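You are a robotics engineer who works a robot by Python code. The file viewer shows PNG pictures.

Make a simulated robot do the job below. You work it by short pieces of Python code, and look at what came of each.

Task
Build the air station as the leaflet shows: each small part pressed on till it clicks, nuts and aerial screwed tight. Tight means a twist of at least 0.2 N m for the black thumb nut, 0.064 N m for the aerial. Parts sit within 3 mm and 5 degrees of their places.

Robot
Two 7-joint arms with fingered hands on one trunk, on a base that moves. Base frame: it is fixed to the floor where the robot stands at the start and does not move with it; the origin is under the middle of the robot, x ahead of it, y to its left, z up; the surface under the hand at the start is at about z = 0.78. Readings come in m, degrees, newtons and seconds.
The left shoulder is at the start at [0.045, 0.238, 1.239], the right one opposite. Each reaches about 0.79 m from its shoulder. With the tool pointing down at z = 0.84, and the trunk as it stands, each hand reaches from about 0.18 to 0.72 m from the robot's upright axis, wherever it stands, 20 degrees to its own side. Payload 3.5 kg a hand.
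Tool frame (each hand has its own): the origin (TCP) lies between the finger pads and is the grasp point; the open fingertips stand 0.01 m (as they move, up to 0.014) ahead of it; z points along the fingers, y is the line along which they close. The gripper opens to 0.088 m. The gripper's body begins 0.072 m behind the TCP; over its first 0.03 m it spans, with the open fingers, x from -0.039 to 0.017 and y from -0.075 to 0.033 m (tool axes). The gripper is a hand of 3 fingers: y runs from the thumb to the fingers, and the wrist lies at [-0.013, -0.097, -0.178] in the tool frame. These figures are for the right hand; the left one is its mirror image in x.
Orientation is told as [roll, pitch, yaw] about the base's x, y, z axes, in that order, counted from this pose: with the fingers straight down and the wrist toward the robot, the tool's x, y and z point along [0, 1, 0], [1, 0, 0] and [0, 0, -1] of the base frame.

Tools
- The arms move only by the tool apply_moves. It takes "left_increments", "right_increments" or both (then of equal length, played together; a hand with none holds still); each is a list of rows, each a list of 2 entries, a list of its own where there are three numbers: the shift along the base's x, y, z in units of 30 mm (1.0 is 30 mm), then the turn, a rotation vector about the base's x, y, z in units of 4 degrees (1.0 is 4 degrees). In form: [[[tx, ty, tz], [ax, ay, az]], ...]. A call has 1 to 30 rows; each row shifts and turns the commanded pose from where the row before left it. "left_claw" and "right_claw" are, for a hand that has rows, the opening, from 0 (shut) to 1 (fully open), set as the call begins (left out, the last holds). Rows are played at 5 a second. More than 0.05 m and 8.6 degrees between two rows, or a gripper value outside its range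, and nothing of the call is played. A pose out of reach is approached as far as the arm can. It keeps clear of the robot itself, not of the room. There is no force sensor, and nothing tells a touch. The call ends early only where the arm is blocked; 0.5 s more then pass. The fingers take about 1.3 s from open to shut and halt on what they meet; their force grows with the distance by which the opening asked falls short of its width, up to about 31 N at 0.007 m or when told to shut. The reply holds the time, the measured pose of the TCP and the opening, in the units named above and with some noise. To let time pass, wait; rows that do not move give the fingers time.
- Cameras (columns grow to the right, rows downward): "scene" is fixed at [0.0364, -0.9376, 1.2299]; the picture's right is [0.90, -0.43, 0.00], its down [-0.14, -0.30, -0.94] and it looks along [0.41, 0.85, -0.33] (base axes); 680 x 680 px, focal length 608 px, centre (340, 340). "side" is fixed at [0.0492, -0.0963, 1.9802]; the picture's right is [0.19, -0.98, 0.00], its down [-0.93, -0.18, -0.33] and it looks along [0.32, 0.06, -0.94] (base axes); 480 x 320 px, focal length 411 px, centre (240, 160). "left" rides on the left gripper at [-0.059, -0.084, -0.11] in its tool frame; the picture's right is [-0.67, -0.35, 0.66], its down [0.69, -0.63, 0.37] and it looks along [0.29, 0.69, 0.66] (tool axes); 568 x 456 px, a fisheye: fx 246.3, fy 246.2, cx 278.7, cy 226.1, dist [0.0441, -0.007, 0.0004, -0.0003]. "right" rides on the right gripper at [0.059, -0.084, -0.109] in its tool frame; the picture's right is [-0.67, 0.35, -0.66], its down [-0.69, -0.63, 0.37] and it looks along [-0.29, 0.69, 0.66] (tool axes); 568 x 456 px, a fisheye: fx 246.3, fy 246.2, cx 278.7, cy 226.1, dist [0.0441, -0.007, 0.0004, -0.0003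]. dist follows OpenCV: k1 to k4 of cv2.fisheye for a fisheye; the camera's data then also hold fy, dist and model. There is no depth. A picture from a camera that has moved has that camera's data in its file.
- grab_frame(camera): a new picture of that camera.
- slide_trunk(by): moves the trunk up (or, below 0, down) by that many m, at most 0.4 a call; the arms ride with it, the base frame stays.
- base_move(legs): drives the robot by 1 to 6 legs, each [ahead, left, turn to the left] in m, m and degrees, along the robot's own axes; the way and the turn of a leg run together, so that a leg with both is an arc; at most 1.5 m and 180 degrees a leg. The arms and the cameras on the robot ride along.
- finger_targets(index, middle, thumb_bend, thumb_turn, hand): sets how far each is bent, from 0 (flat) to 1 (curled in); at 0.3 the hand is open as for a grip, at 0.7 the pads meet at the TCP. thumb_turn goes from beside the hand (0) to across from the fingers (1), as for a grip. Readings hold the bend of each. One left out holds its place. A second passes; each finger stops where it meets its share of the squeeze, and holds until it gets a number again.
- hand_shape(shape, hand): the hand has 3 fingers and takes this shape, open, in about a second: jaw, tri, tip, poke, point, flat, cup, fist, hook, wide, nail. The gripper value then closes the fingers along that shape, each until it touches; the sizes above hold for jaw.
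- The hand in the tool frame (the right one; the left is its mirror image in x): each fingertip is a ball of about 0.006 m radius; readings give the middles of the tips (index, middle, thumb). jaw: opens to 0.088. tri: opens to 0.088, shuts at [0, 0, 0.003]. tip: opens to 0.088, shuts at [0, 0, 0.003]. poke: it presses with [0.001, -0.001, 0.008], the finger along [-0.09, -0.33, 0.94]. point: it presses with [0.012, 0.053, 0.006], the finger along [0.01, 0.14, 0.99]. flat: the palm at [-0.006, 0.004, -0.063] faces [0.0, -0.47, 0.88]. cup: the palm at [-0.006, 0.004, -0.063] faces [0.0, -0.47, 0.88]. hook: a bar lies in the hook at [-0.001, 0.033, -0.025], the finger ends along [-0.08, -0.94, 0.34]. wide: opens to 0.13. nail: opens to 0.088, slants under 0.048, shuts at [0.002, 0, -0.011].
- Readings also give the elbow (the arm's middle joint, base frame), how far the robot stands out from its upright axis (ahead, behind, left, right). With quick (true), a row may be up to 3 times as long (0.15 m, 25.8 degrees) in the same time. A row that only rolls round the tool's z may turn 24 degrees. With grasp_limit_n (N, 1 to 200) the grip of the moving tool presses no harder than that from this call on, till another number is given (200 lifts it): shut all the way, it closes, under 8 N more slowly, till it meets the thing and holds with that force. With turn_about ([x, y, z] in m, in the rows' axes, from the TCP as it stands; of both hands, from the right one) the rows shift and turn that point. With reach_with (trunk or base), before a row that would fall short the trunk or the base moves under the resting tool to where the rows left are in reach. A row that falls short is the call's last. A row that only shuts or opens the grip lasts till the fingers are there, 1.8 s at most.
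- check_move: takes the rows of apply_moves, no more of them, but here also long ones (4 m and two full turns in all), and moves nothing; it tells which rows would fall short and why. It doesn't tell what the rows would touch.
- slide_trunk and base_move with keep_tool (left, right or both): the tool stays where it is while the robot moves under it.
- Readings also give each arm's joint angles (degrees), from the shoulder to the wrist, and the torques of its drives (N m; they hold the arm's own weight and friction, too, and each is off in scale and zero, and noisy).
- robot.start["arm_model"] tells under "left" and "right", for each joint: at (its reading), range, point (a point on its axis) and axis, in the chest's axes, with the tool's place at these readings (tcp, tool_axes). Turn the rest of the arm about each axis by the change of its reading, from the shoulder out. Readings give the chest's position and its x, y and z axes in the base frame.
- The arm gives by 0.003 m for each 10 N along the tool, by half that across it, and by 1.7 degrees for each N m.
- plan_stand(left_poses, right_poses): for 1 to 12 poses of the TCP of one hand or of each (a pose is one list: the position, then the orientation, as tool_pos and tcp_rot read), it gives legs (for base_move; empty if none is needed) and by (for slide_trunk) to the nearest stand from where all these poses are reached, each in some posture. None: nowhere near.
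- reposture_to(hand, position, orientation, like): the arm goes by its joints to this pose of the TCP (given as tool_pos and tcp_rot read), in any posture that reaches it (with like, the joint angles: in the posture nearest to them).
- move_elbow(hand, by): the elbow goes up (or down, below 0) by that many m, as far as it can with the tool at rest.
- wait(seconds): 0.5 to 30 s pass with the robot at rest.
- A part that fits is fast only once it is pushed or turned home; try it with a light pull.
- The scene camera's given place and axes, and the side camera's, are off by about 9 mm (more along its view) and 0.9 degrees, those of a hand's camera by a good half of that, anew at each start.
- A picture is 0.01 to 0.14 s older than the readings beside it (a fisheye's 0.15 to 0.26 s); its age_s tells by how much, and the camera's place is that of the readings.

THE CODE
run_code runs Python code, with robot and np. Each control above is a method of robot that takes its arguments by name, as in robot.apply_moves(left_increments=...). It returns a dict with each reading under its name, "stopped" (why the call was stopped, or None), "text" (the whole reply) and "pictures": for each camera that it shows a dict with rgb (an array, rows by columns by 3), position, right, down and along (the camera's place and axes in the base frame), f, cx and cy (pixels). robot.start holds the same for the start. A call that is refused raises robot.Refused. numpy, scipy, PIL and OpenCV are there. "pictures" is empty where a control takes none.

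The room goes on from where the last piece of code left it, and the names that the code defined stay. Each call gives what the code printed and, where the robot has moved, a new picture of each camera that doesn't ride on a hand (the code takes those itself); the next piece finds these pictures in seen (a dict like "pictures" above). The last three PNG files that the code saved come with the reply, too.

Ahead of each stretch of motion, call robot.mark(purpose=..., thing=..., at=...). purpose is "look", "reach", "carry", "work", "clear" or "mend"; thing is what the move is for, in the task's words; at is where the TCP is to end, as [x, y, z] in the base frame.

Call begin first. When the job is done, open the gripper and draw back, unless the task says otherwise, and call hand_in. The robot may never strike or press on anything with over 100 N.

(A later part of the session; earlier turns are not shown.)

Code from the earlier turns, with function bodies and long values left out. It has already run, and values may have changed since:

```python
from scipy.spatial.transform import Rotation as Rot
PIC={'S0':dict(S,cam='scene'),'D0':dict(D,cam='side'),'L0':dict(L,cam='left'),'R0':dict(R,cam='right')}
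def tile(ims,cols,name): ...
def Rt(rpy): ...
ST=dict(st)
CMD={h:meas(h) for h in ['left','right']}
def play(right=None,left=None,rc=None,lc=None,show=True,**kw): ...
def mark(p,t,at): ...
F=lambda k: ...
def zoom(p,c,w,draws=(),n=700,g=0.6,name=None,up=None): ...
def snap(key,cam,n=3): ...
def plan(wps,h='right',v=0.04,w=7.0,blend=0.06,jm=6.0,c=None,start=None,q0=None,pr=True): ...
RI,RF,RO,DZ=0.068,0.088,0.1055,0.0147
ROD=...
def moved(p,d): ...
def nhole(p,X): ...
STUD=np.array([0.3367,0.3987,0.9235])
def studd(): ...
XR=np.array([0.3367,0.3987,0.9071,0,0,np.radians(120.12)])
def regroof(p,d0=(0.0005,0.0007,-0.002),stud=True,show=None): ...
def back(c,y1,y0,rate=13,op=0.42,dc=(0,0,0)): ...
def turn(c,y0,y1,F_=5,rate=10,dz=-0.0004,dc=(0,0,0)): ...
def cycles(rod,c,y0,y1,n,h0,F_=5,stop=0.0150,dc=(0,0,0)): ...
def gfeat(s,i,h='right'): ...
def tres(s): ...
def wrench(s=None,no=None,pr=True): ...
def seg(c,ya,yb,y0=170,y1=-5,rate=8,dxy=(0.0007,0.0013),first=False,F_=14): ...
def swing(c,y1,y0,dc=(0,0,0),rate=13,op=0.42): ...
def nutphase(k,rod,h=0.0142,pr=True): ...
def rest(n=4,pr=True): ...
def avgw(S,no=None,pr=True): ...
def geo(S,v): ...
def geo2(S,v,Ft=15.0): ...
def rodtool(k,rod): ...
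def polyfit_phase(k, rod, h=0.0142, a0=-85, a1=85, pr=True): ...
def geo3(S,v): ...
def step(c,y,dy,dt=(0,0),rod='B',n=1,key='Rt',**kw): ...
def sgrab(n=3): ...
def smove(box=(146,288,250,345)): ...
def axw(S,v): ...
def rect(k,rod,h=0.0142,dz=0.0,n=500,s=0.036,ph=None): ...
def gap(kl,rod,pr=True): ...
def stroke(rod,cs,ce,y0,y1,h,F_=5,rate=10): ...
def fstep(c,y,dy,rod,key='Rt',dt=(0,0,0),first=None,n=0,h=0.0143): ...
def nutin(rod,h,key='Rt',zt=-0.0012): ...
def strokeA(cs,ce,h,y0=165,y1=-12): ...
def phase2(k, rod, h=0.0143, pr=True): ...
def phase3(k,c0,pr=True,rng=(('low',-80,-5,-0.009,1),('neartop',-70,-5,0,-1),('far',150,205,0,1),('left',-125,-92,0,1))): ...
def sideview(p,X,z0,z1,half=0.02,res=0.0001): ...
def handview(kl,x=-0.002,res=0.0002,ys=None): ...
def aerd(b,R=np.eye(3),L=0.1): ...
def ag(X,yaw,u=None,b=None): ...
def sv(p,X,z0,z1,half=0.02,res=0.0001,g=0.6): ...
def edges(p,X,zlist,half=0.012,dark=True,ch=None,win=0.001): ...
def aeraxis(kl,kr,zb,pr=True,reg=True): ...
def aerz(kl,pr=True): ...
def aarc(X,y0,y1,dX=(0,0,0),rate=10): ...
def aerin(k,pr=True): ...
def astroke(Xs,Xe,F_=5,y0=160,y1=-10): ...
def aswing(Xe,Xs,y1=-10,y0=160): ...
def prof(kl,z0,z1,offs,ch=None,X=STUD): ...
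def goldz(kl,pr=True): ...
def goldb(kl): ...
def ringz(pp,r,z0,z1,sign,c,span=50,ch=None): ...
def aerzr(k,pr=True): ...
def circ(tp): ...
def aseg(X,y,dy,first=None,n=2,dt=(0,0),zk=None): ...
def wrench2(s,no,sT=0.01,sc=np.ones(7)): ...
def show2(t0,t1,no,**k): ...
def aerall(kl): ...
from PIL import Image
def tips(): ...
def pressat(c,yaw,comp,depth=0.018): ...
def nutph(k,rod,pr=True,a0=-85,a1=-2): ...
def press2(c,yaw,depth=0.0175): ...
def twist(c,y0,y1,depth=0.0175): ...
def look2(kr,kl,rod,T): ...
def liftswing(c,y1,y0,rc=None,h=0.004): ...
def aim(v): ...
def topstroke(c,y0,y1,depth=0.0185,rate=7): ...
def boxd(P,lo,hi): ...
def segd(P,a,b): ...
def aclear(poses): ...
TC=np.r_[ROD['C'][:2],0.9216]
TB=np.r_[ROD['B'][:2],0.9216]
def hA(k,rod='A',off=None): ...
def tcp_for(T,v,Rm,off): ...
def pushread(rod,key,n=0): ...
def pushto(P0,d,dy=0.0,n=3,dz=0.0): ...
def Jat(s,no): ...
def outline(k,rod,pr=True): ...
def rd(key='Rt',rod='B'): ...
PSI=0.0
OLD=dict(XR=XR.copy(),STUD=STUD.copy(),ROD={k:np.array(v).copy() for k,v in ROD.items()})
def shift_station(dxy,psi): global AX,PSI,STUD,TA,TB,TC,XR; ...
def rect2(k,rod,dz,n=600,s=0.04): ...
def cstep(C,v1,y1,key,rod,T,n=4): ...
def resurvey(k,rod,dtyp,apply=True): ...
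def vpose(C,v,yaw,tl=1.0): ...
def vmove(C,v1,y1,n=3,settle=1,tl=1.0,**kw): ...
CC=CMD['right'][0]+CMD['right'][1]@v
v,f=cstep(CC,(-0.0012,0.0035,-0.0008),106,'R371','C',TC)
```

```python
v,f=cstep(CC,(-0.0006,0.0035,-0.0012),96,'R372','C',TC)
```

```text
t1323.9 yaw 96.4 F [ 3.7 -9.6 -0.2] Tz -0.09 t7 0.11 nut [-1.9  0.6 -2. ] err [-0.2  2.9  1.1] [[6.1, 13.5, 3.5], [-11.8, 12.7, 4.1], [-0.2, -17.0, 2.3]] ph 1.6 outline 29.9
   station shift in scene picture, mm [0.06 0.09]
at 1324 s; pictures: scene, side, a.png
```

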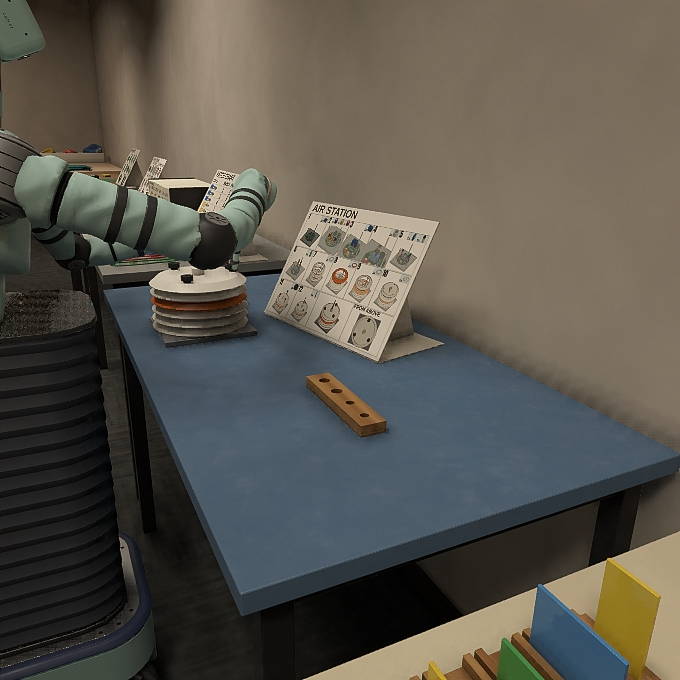

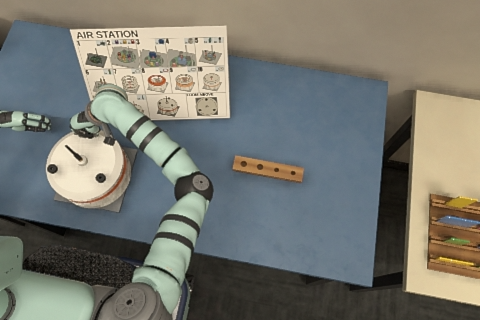

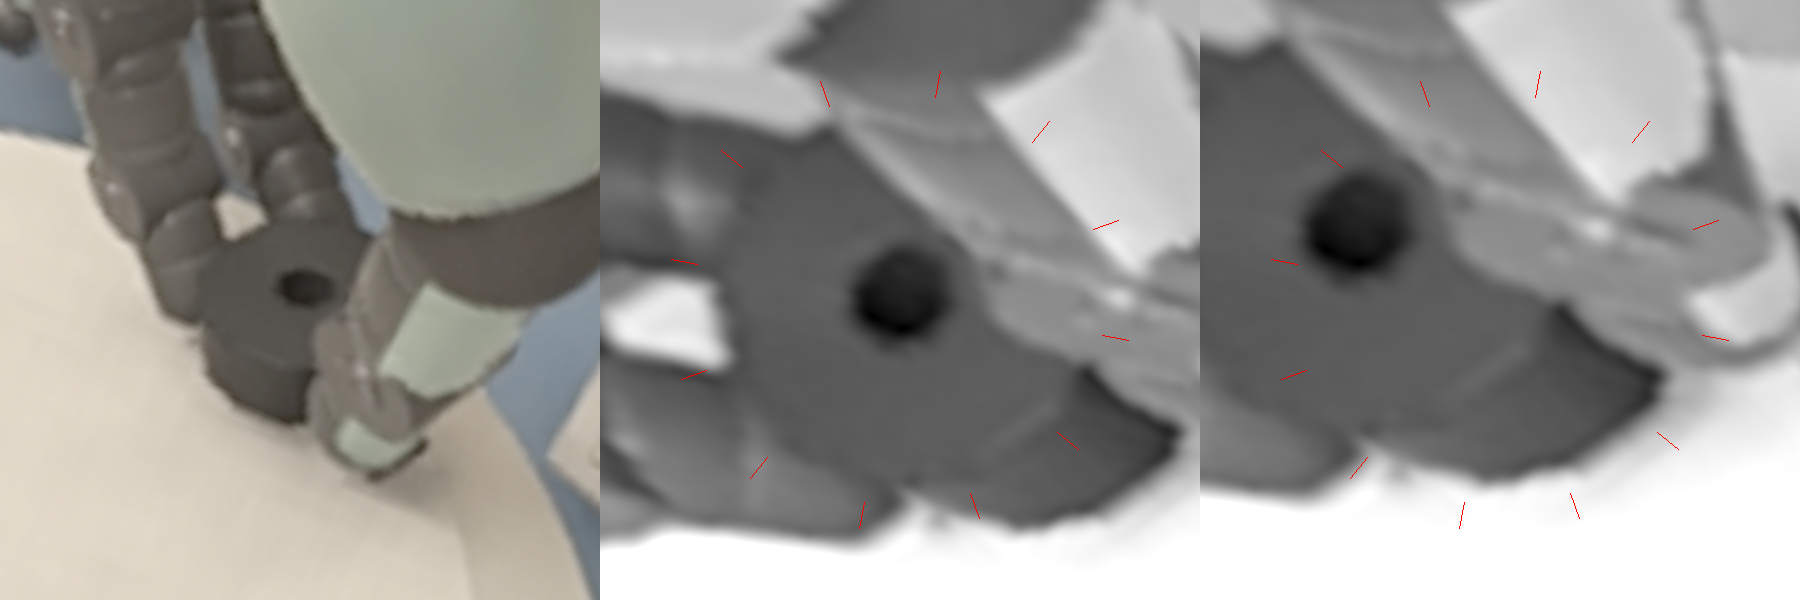

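```python
v,f=cstep(CC,(0.0010,0.0035,-0.0010),85,'R373','C',TC)
```

```text
t1325.1 yaw 85.7 F [-1.  -7.9 -1.2] Tz -0.21 t7 0.08 nut [-2.2  0.9 -1.7] err [1.3 3.1 1.3] [[6.8, 11.4, 4.0], [-12.7, 10.4, 2.7], [-1.3, -15.5, 2.3]] ph 24.2 outline 22.6
   station shift in scene picture, mm [0.04 0.14]
at 1325 s; pictures: scene, side, a.png
```

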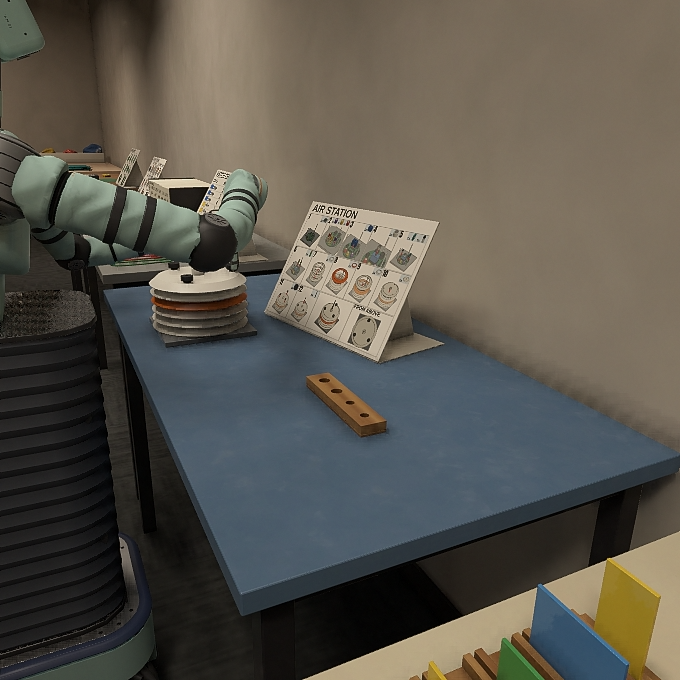

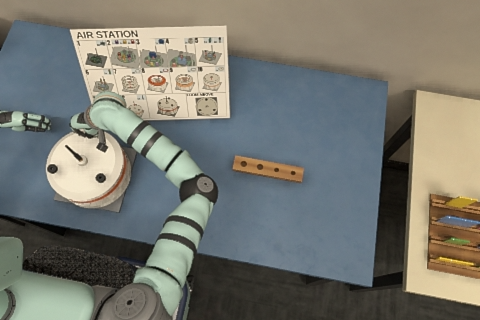

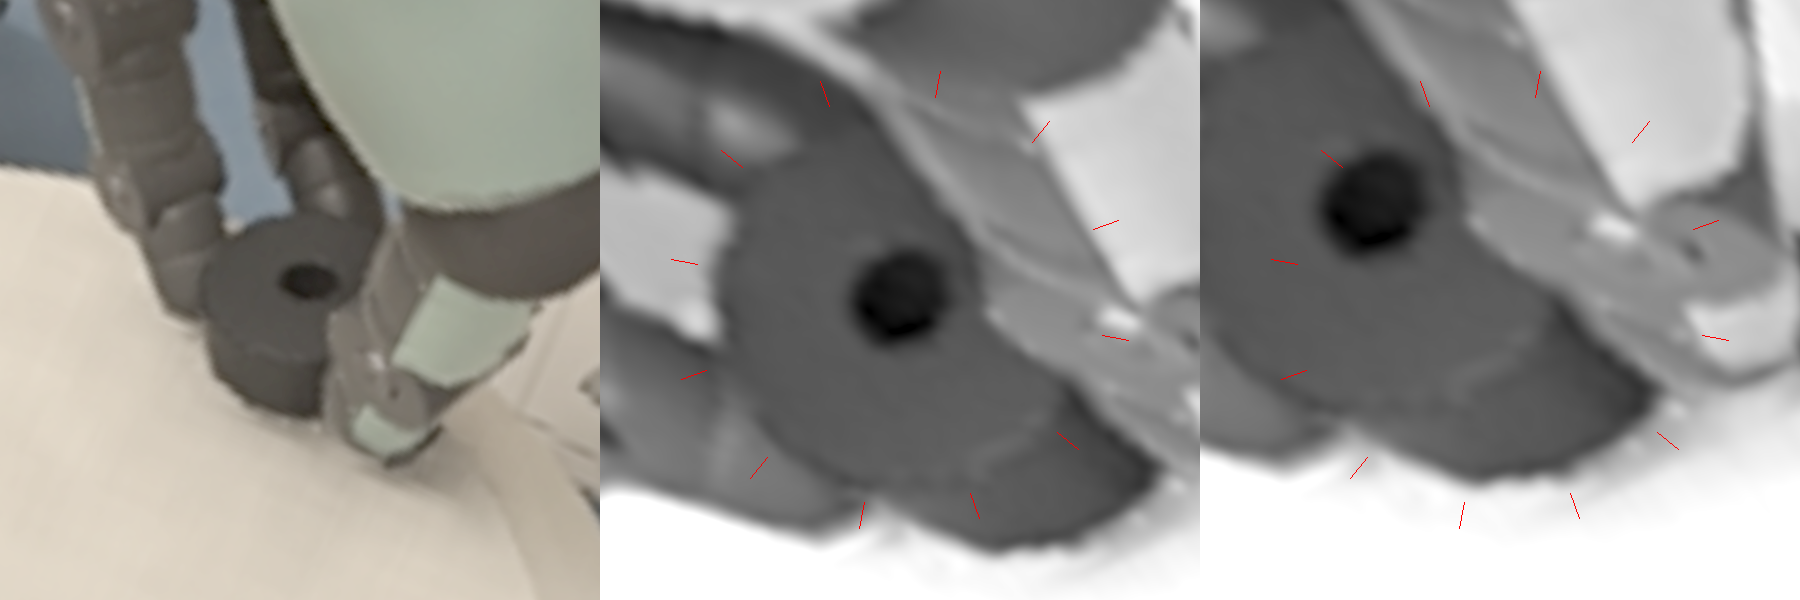

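```python
v,f=cstep(CC,(0.0013,0.0035,-0.0010),72,'R374','C',TC)
```

```text
t1326.4 yaw 72.4 F [-3.2 -8.2 -1.8] Tz -0.20 t7 0.01 nut [-2.9  0.7 -2.3] err [2.8 3.  1. ] [[6.8, 11.4, 4.0], [-11.8, 12.1, 4.5], [-3.6, -16.1, 1.8]] ph 19.4 outline 16.9
   station shift in scene picture, mm [0.08 0.16]
at 1326 s; pictures: scene, side, a.png
```

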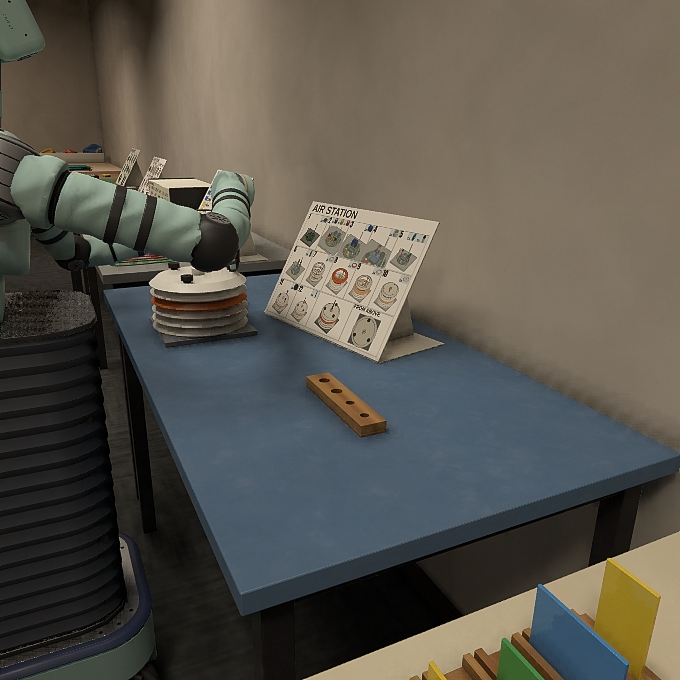

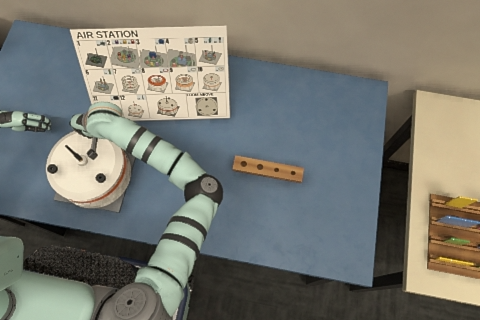

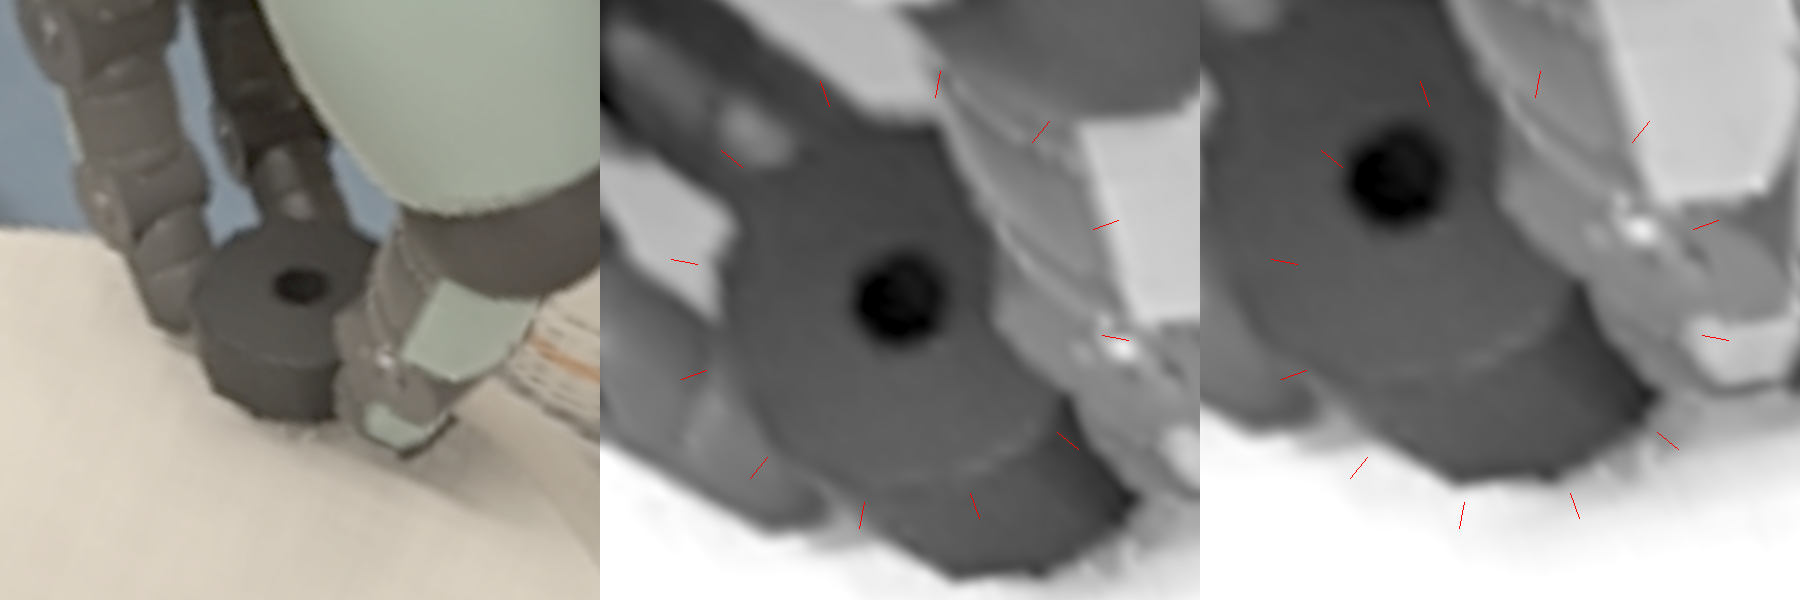

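```python
def regrip(C,y0,key,rod,yo):
    mark('reach','black thumb nut',vpose(C,(-0.0005,-0.001,-0.001),y0)[0])
    vmove(C,(-0.001,-0.001,-0.0008),yo+1,n=2,settle=0,rc=0.38)
    vmove(C,(-0.0003,-0.001,-0.0006),y0,n=int(abs(y0-yo)/8.2+1.8),settle=2); v,f=rd(key,rod); return CMD['right'][0]+CMD['right'][1]@v
def shut2(C,y,rod):
    mark('work','black thumb nut',vpose(C,(-0.001,0,-0.0012),y-12)[0])
    vmove(C,(-0.0003,-0.0012,-0.0012),y,n=2,settle=2,rc=0.0,grasp_limit_n=7)
    vmove(C,(0.0008,0.0035,-0.001),y-12,n=5,rc=0.0,grasp_limit_n=200); return rd('Rt',rod)
def run_on(C,v,y,y1,rod,T,key,step=14,xt=-0.0015,vx=0.0008,vy=0.0035,vz=-0.001):
    # twist on in steps, keeping the nut at xt in the hand; stops if the thumb leaves its place
    n=int(np.ceil((y-y1)/step-1e-6)); mark('work','black thumb nut',vpose(C,(-0.001,0,-0.0012),y1)[0])
    for yy in np.linspace(y,y1,n+1)[1:]:
        th=np.array(ST['right_fingertips'][2])-v
        if th[1]>-0.011 or abs(v[0]-xt)>0.0045: print('thumb off its place'); break
        vx=float(np.clip(vx+0.7*(xt-v[0]),-0.003,0.004)); vz=float(np.clip(vz+0.6*(-0.0016-v[2]),-0.003,0.001))
        vmove(C,(vx,vy,vz),yy,n=4); v,f=rd(key,rod)
    smove(); tile([zoom(F(key),T,0.07,n=600,g=0.55)['im'],rect2(key,rod,0),rect2(key,rod,-0.01)],3,'a.png'); return v
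CC=regrip(CC,128,'R375','C',72)
v,f=shut2(CC,128,'C'); v=run_on(CC,v,116,72,'C',TC,'R376')
```

```text
t1329.5 yaw 127.7 F [ 0.1  0.  -0.3] Tz -0.03 t7 0.04 nut [-0.3 -1.9 -1.5] err [ 0.1 -0.5 -0.7] [[5.3, 23.8, 3.7], [-8.7, 22.3, 3.6], [0.0, -23.8, 2.5]] ph 20.7 outline 16.9
t1332.9 yaw 115.8 F [-2.6 -7.2 -0.8] Tz 0.02 t7 -0.15 nut [-2.   0.2 -1.1] err [2.8 5.  1. ] [[5.5, 11.4, 4.3], [-8.7, 12.1, 4.3], [-3.8, -15.7, 2.0]] ph 21.9 outline 18.6
t1334.0 yaw 105.6 F [-4.8 -6.3 -1.3] Tz -0.13 t7 -0.09 nut [-2.6  0.4 -1. ] err [4.4 4.  0.9] [[6.7, 11.9, 4.0], [-10.4, 14.2, 4.0], [-4.6, -15.9, 1.2]] ph 18.2 outline 17.7
t1335.2 yaw 94.6 F [  2.2 -12.   -1.4] Tz -0.17 t7 0.10 nut [ 0.3  0.5 -1.4] err [1.  4.4 0.9] [[7.4, 12.9, 4.0], [-8.2, 10.8, 3.4], [-3.8, -14.8, 1.4]] ph 19.8 outline 15.7
t1336.4 yaw 83.2 F [  4.6 -13.5  -0.3] Tz -0.26 t7 0.22 nut [ 0.4  0.5 -1.5] err [-0.2  4.1  0.7] [[5.9, 13.7, 3.7], [-8.6, 13.0, 3.6], [-3.0, -15.7, 1.2]] ph 6.2 outline 19.7
t1337.8 yaw 71.9 F [ -1.4 -25.3  -2.5] Tz 0.10 t7 -0.20 nut [-7.4 -8.3 -2.5] err [2.  7.3 1.6] [[3.8, 2.0, 2.7], [-8.6, 6.0, 3.0], [12.5, 13.1, -9.4]] ph 29.2 outline 13.2
   station shift in scene picture, mm [3.6  0.76]
at 1338 s; pictures: scene, side, a.png
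```

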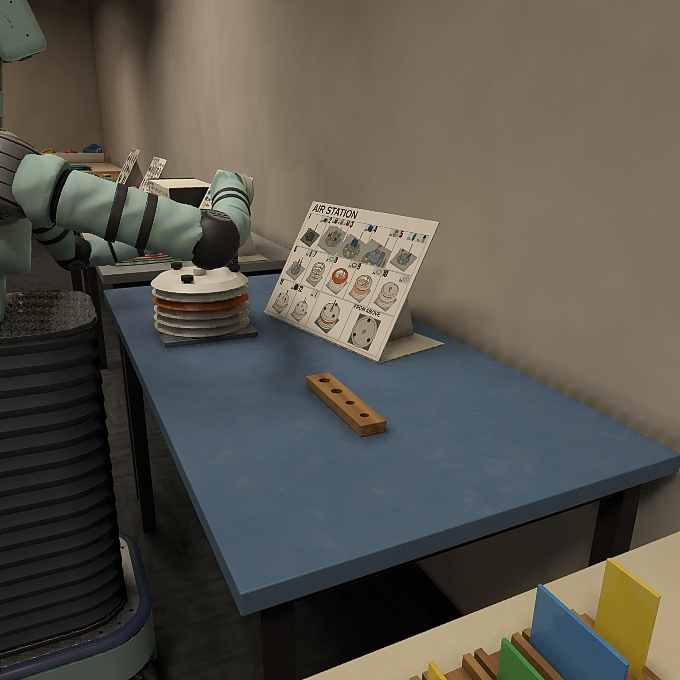

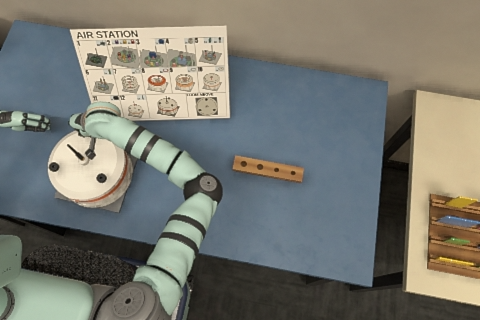

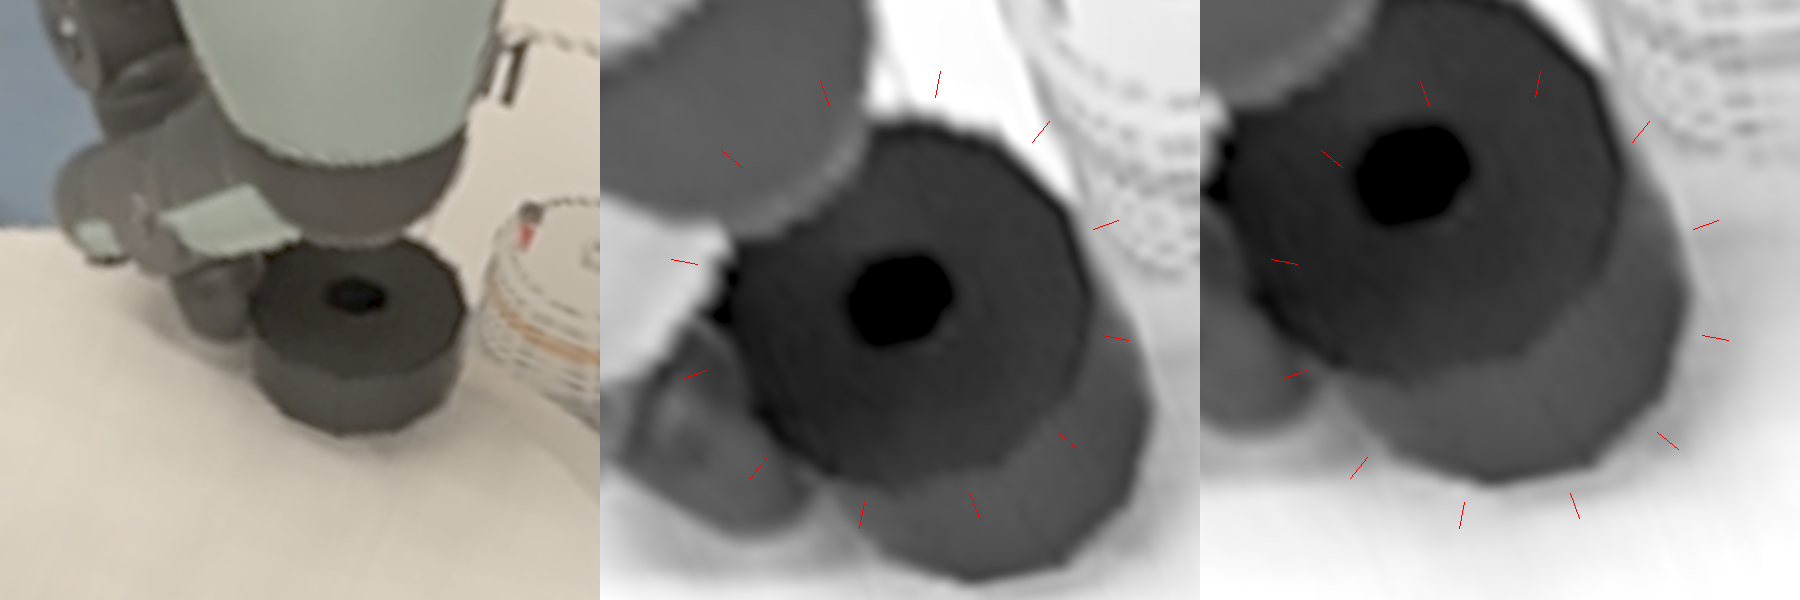

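```python
P=CMD['right']; vc=P[1].T@(CC-P[0]); print(vc)
mark('clear','black thumb nut',vpose(CC,(0,-0.005,0.018),75)[0])
vmove(CC,vc+[-0.002,-0.016,0],72,n=3,settle=0); vmove(CC,vc+[-0.001,-0.012,0.019],73,n=3,settle=0,tl=0.5); vmove(CC,vc+[0.003,0.0,0.022],76,n=3,settle=2,rc=0.38,tl=0.0)
snap('R377','right',n=16); snap('L224','left',n=16); smove(); p=F('R377')
d=regroof(p,d0=(-0.004,0.005,-0.001)); pp=moved(p,d)
q=zoom(pp,np.r_[STUD[:2],0.9074]+[0.03,0,0],0.3,[('circ',np.r_[ROD[r][:2],0.9216],0.013,(255,255,0)) for r in 'ABC']+[('circ',np.r_[XR[:2],0.9074],RF,(0,255,255))],n=1100,g=0.7,name='a.png')
Image.fromarray(PIC['L224']['rgb']).resize((1136,912),Image.LANCZOS).save('b.png')
```

```text
[-0.0006  0.0035 -0.0019]
   station shift in scene picture, mm [3.34 0.72]
reg mm [-3.2  2.1 -0.3] n 85 med 0.74 |
at 1341 s; pictures: scene, side, a.png, b.png
```

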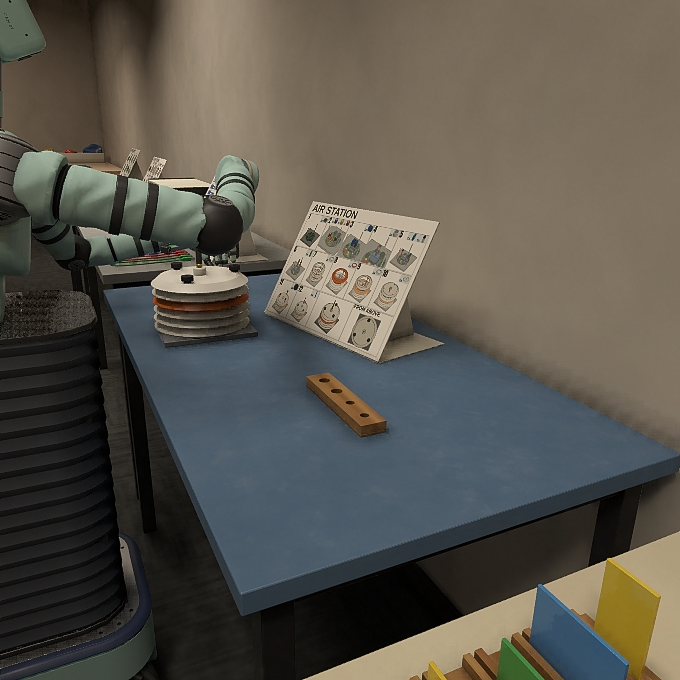

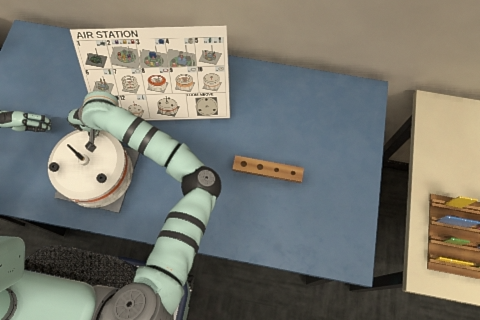

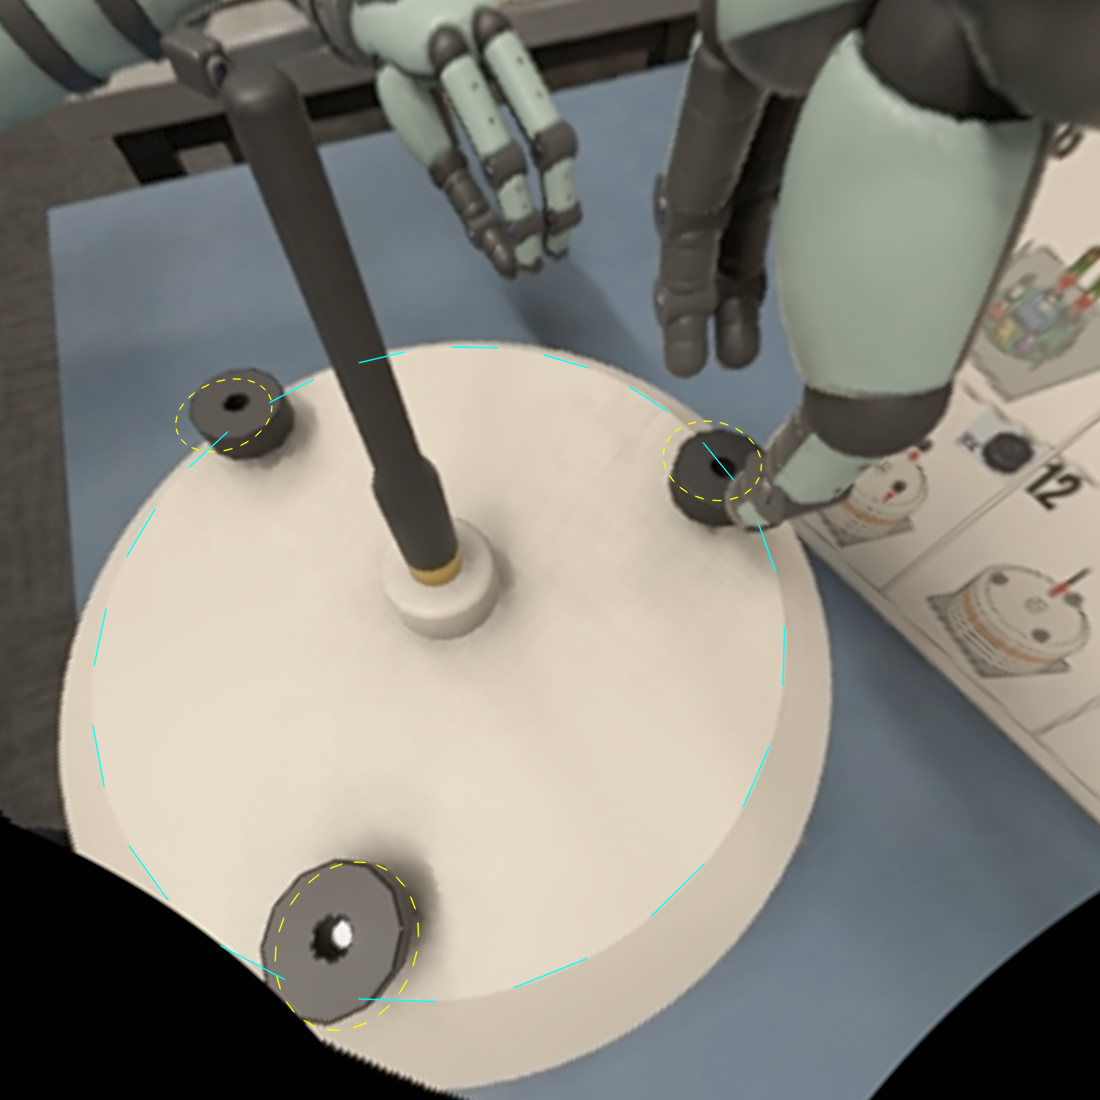

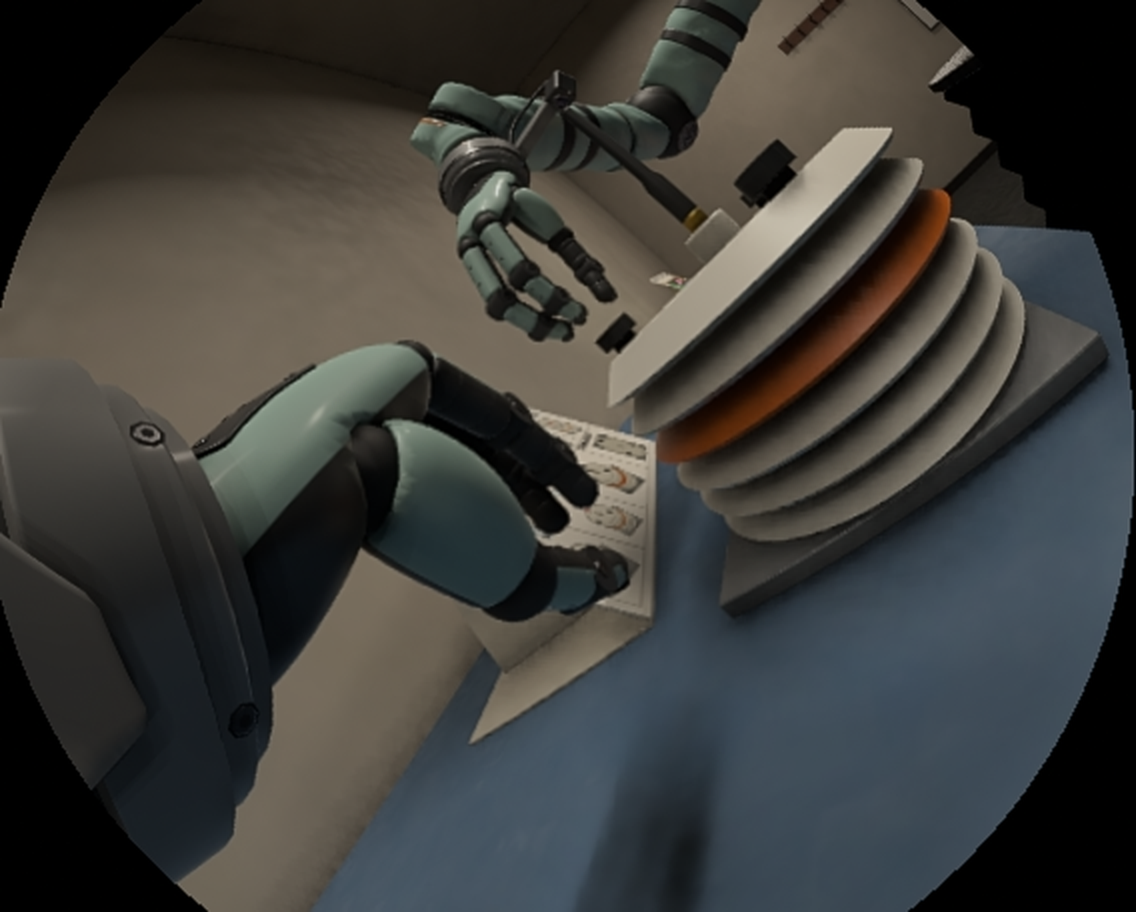

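```python
def survey3(k,d0,dtyp,rods='AC',guess=0.0):
    p=F(k); d=regroof(p,d0=d0); pp=moved(p,d); ps=[]
    for r in rods:
        b=ROD[r][:2]-XR[:2]; g=XR[:2]+Rot.from_euler('z',guess,degrees=True).as_matrix()[:2,:2]@b; c=nhole(pp,np.r_[g,0.9216]); a=c[:2]-XR[:2]
        ps.append(np.degrees(np.arctan2(b[0]*a[1]-b[1]*a[0],a@b))); print(r,'r %.1f psi %.1f'%(np.linalg.norm(a)*1000,ps[-1]),end=' ')
    sh=-(d[:2]-np.array(dtyp)); print('shift',(sh*1000).round(1)); return sh,np.mean(ps)
sh,ps=survey3('R377',(-0.004,0.005,-0.001),(0.0002,-0.0009),guess=-3.3)
shift_station(sh,ps); print('PSI',PSI,ROD,STUD,(XR[:2]-OLD['XR'][:2])*1000)
for r in 'ABC':
    try: outline('R377',r)
    except Exception as e: print(e)
tile([rect2('R377',r,0) for r in 'ABC'],3,'a.png')
```

```text
reg mm [-3.2  2.1 -0.3] n 85 med 0.74 | A r 80.0 psi -3.3 C r 78.9 psi -2.4 shift [ 3.4 -3. ]
PSI -2.78086666921722 {'A': array([0.3085, 0.4595, 0.    ]), 'B': array([0.3019, 0.3246, 0.    ]), 'C': array([0.4221, 0.3863, 0.    ])} [0.3445 0.3889 0.9235] [ 7.7834 -9.7849]
R377 n 66 phase 29.6 rest [ 0.64 -0.21 12.78  9.01] rms 0.09
R377 n 0 phase 0.0 rest [ 0.   0.  12.6  9. ] rms 0.00
R377 n 133 phase 27.9 rest [ 1.52  0.39 13.04 10.1 ] rms 0.18
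at 1341 s; pictures: a.png
```

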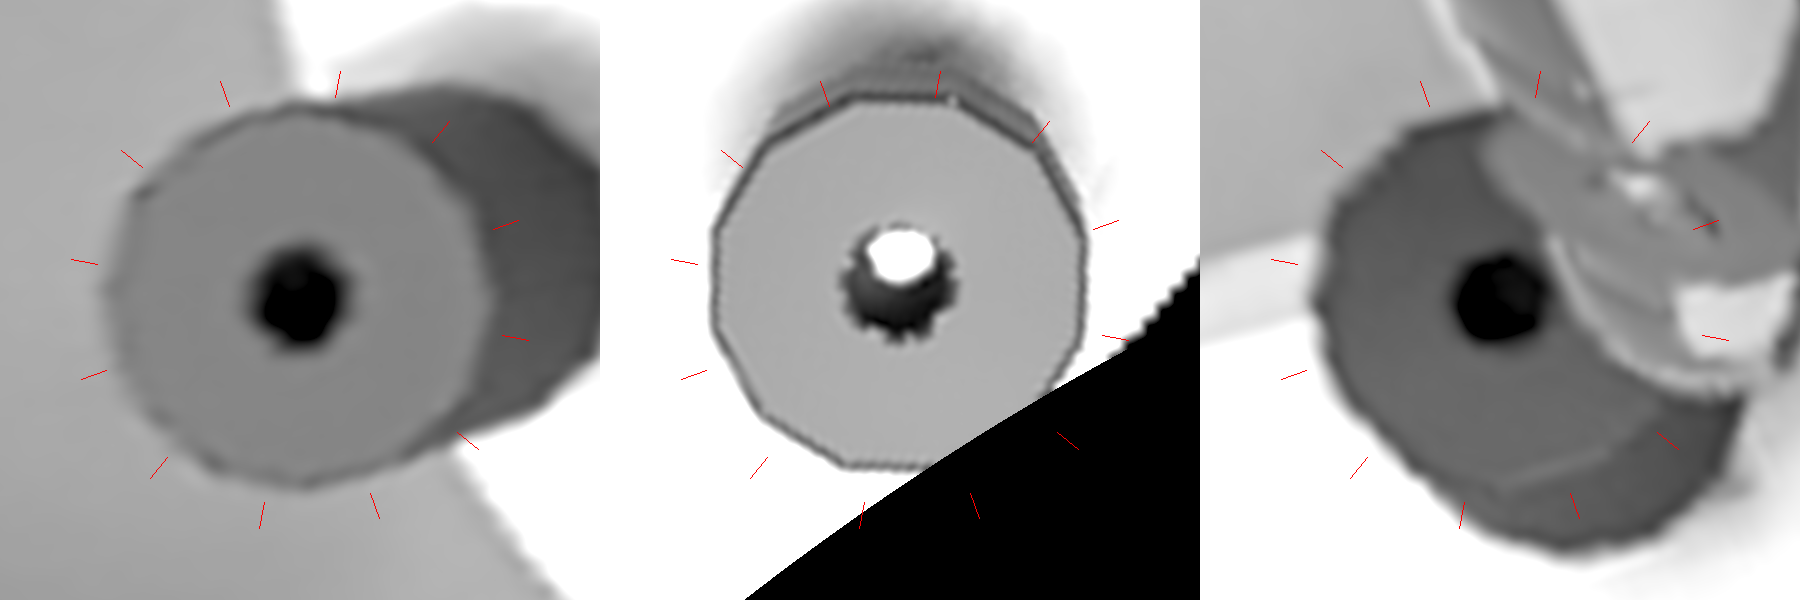

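```python
offC=np.array([0.0008,0.0008,0.0018])
wB=[(np.array([0.412,0.315,0.958]),Rt((0,0,92))),(np.array([0.345,0.288,0.958]),Rt((0,0,112))),vpose(TB+offC,(-0.0005,-0.001,0.022),125),vpose(TB+offC,(-0.0005,-0.001,0.009),125)]
sB=plan(wB,blend=0.03,jm=7.0); cl=aclear(sB); print(cl,[round(float(p[0][2]),3) for p in sB])
if cl.min()>=12:
    mark('mend','black thumb nut',sB[-1][0]); play(right=sB+[sB[-1]]*2); v,f=rd('R378','B'); SREF=sgrab()
    tile([zoom(F('R378'),TB,0.07,n=600,g=0.55)['im'],rect2('R378','B',0),rect2('R378','B',-0.01)],3,'a.png')
```

```text
rows 11 q2 max 41 q range [69, 28, -55, 89, 98, -96, -21] [78, 41, -49, 104, 131, -78, 17] end [69, 34, -51, 103, 130, -95, -21] ikerr 0.0000 elbow z min 1.04 end el [ 0.27 -0.01  1.04]
[51 52 51 42 28 27 26 24 26 28 28] [0.945, 0.948, 0.952, 0.955, 0.958, 0.958, 0.957, 0.954, 0.947, 0.94, 0.932]
t1343.8 right [0.3013 0.3253 0.9297] [  0.   -3.  124.6] err mm [-0.7 -0.2 -2.7] w 0.0335 q [69, 35, -52, 104, 130, -94, -21] el [0.27, -0.02, 1.04]
t1343.8 yaw 124.6 F [ 0.1 -0.1 -0.3] Tz -0.02 t7 0.02 nut [-0.2 -1.9  8.1] err [0.7 0.1 2.7] [[5.8, 21.6, 3.1], [-9.6, 22.5, 2.9], [-0.4, -23.8, 2.2]] ph 17.3 outline 14.4
at 1344 s; pictures: scene, side, a.png
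```

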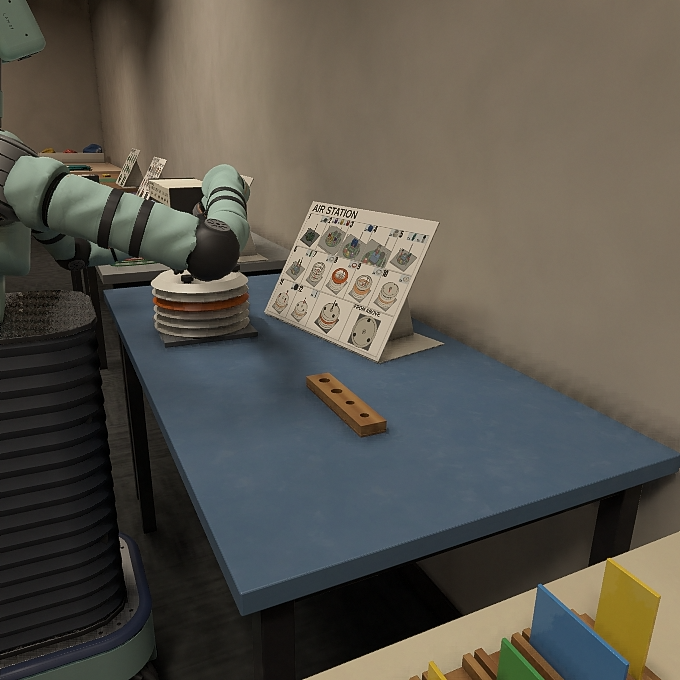

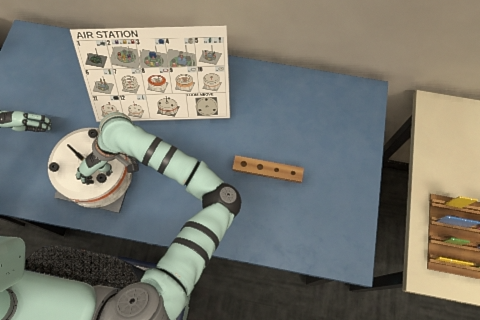

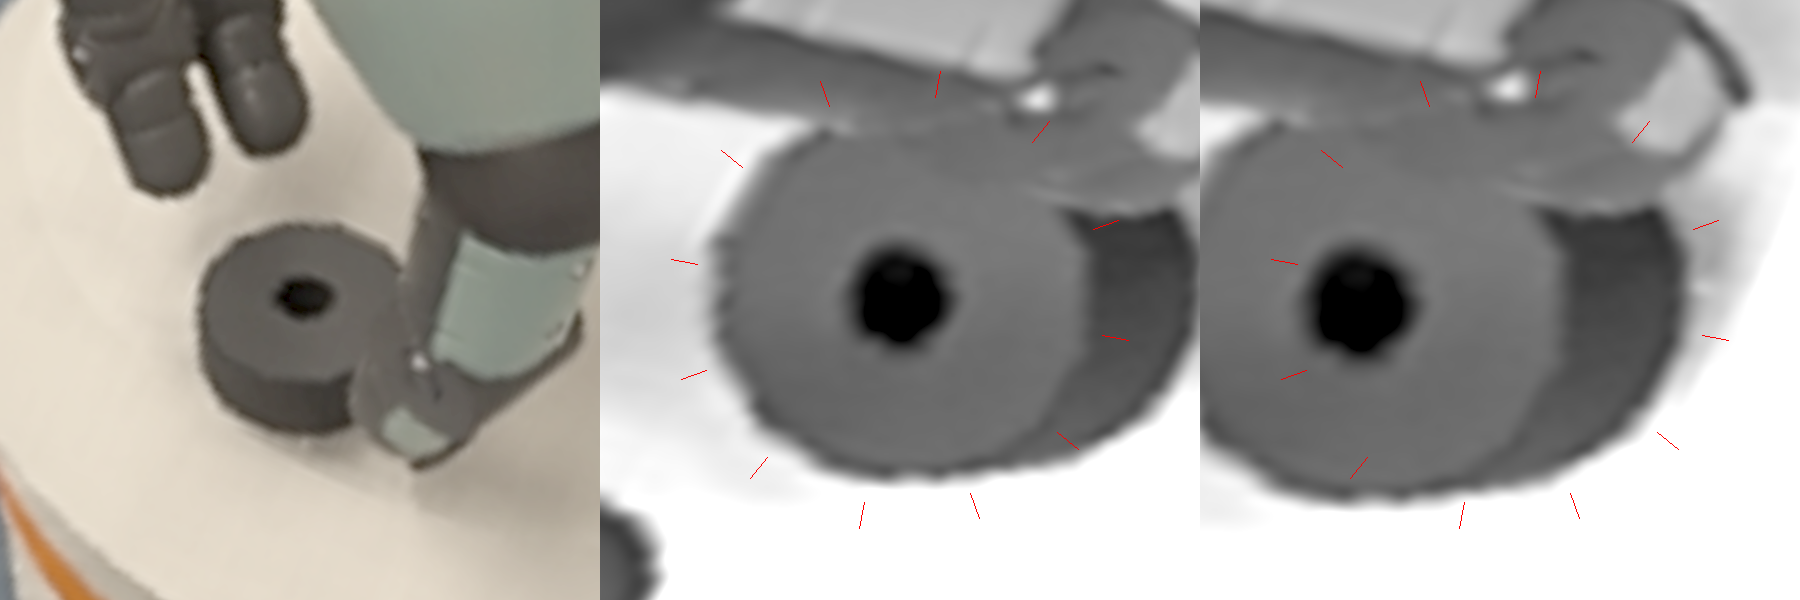

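```python
CB=CMD['right'][0]+CMD['right'][1]@v
vmove(CB,(-0.0003,-0.0012,-0.0012),125,n=3,settle=0)
v,f=shut2(CB,125,'B')
VX=0.0008; VZ=-0.001
def nstep(C,v,y1,rod,key,vy=0.0035,xt=-0.0008,ff=0.0):
    global VX,VZ
    VX=float(np.clip(VX+0.45*(xt-v[0])+ff,-0.003,0.004)); VZ=float(np.clip(VZ+0.5*(-0.0016-v[2]),-0.003,0.001))
    mark('work','black thumb nut',vpose(C,(-0.001,0,-0.0012),y1)[0]); vmove(C,(VX,vy,VZ),y1,n=4); v,f=rd(key,rod); print('      vx %.1f'%(VX*1000)); return v
def safe(v): th=np.array(ST['right_fingertips'][2])-v; return th[1]<-0.012 and -0.0035<v[0]<0.002
for y,k in ((102,'R379'),(91,'R380')):
    if safe(v): v=nstep(CB,v,y,'B',k); kk=k
smove(); tile([zoom(F(kk),TB,0.07,n=600,g=0.55)['im'],rect2(kk,'B',0),rect2(kk,'B',-0.01)],3,'a.png')
```

```text
t1348.2 yaw 112.9 F [-1.9 -5.7  0.5] Tz -0.06 t7 -0.05 nut [-1.1  1.2 -0.7] err [1.5 2.4 1.7] [[6.7, 14.2, 4.6], [-13.2, 10.0, 2.8], [-2.6, -14.9, 2.2]] ph 14.1 outline 14.3
t1349.5 yaw 101.9 F [-0.1 -7.1 -1.9] Tz -0.10 t7 0.03 nut [ 0.5  1.1 -0.7] err [1.  3.  1.3] [[5.4, 15.0, 3.9], [-11.1, 11.2, 2.5], [-3.4, -15.6, 2.1]] ph 17.6 outline 12.9
      vx 0.9
t1350.9 yaw 91.2 F [ 0.3 -8.5 -0. ] Tz -0.20 t7 0.08 nut [ 0.4  1.1 -0.8] err [0.6 2.9 1. ] [[6.1, 15.2, 4.0], [-11.1, 11.2, 2.5], [-3.1, -14.9, 1.5]] ph 10.6 outline 5.9
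      vx 0.3
   station shift in scene picture, mm [-0.09 -0.17]
at 1351 s; pictures: scene, side, a.png
```

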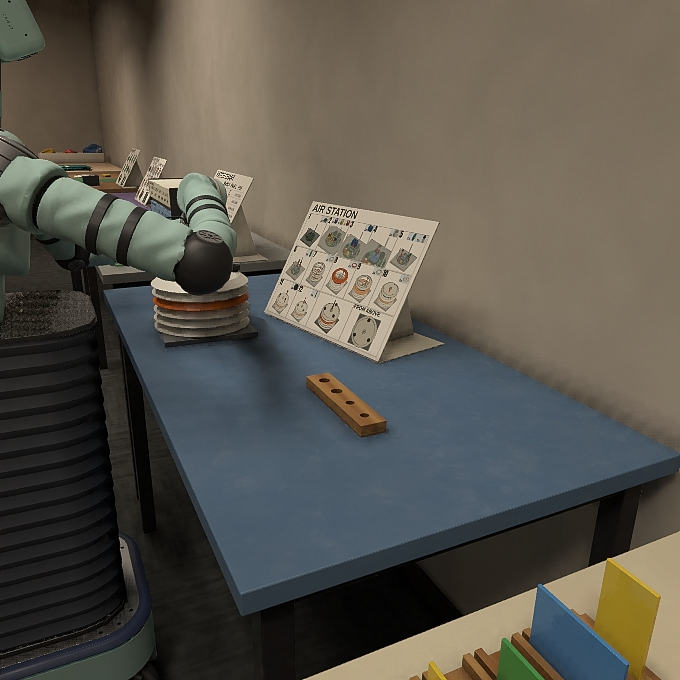

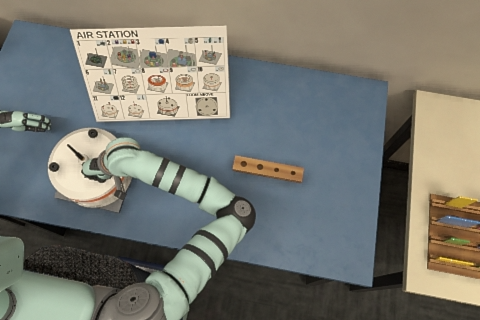

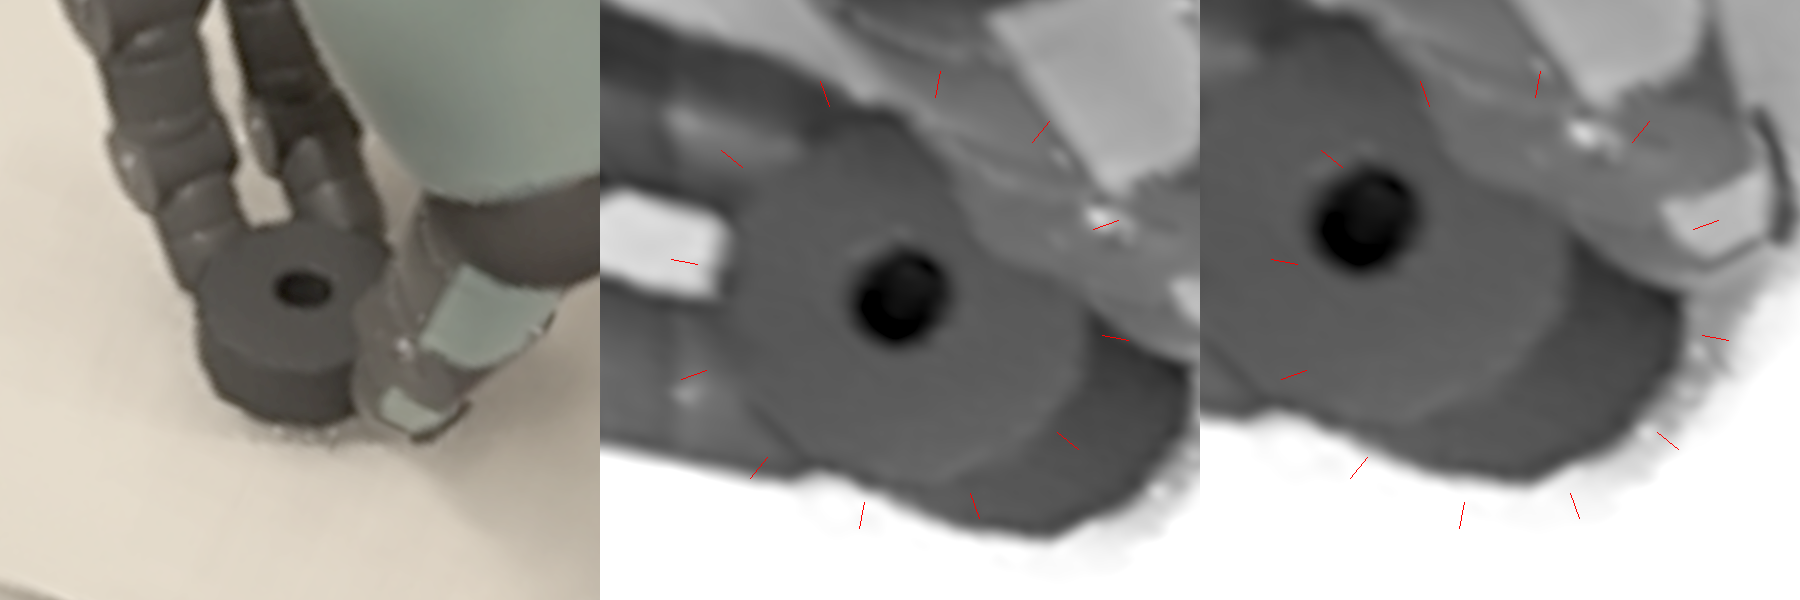

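```python
for y,k in ((80,'R381'),(69,'R382'),(58,'R383')):
    if safe(v): v=nstep(CB,v,y,'B',k); kk=k
smove(); tile([zoom(F(kk),TB,0.07,n=600,g=0.55)['im'],rect2(kk,'B',0),rect2(kk,'B',-0.01)],3,'a.png')
```

```text
t1352.1 yaw 80.3 F [ 1.9 -5.9  0.3] Tz -0.35 t7 0.27 nut [ 0.4  0.9 -0.7] err [-0.2  2.7  0.7] [[4.8, 15.6, 3.9], [-11.1, 11.2, 2.5], [-2.4, -15.4, 2.2]] ph 29.3 outline 25.7
      vx -0.2
t1353.2 yaw 69.4 F [ 4.  -5.6  2.4] Tz -0.34 t7 0.31 nut [ 0.3  0.8 -1.1] err [-1.8  2.6  0. ] [[5.7, 14.0, 4.4], [-11.1, 11.2, 2.5], [-2.4, -15.4, 2.2]] ph 19.2 outline 16.5
      vx -0.7
t1354.3 yaw 58.5 F [ 4.7 -4.2  0.9] Tz -0.37 t7 0.38 nut [ 0.3  1.1 -1.1] err [-2.4  2.2 -0.2] [[5.9, 15.2, 4.2], [-12.6, 8.4, 2.1], [-2.4, -15.4, 2.2]] ph 12.2 outline 11.1
      vx -1.2
   station shift in scene picture, mm [-0.45 -0.05]
at 1354 s; pictures: scene, side, a.png
```

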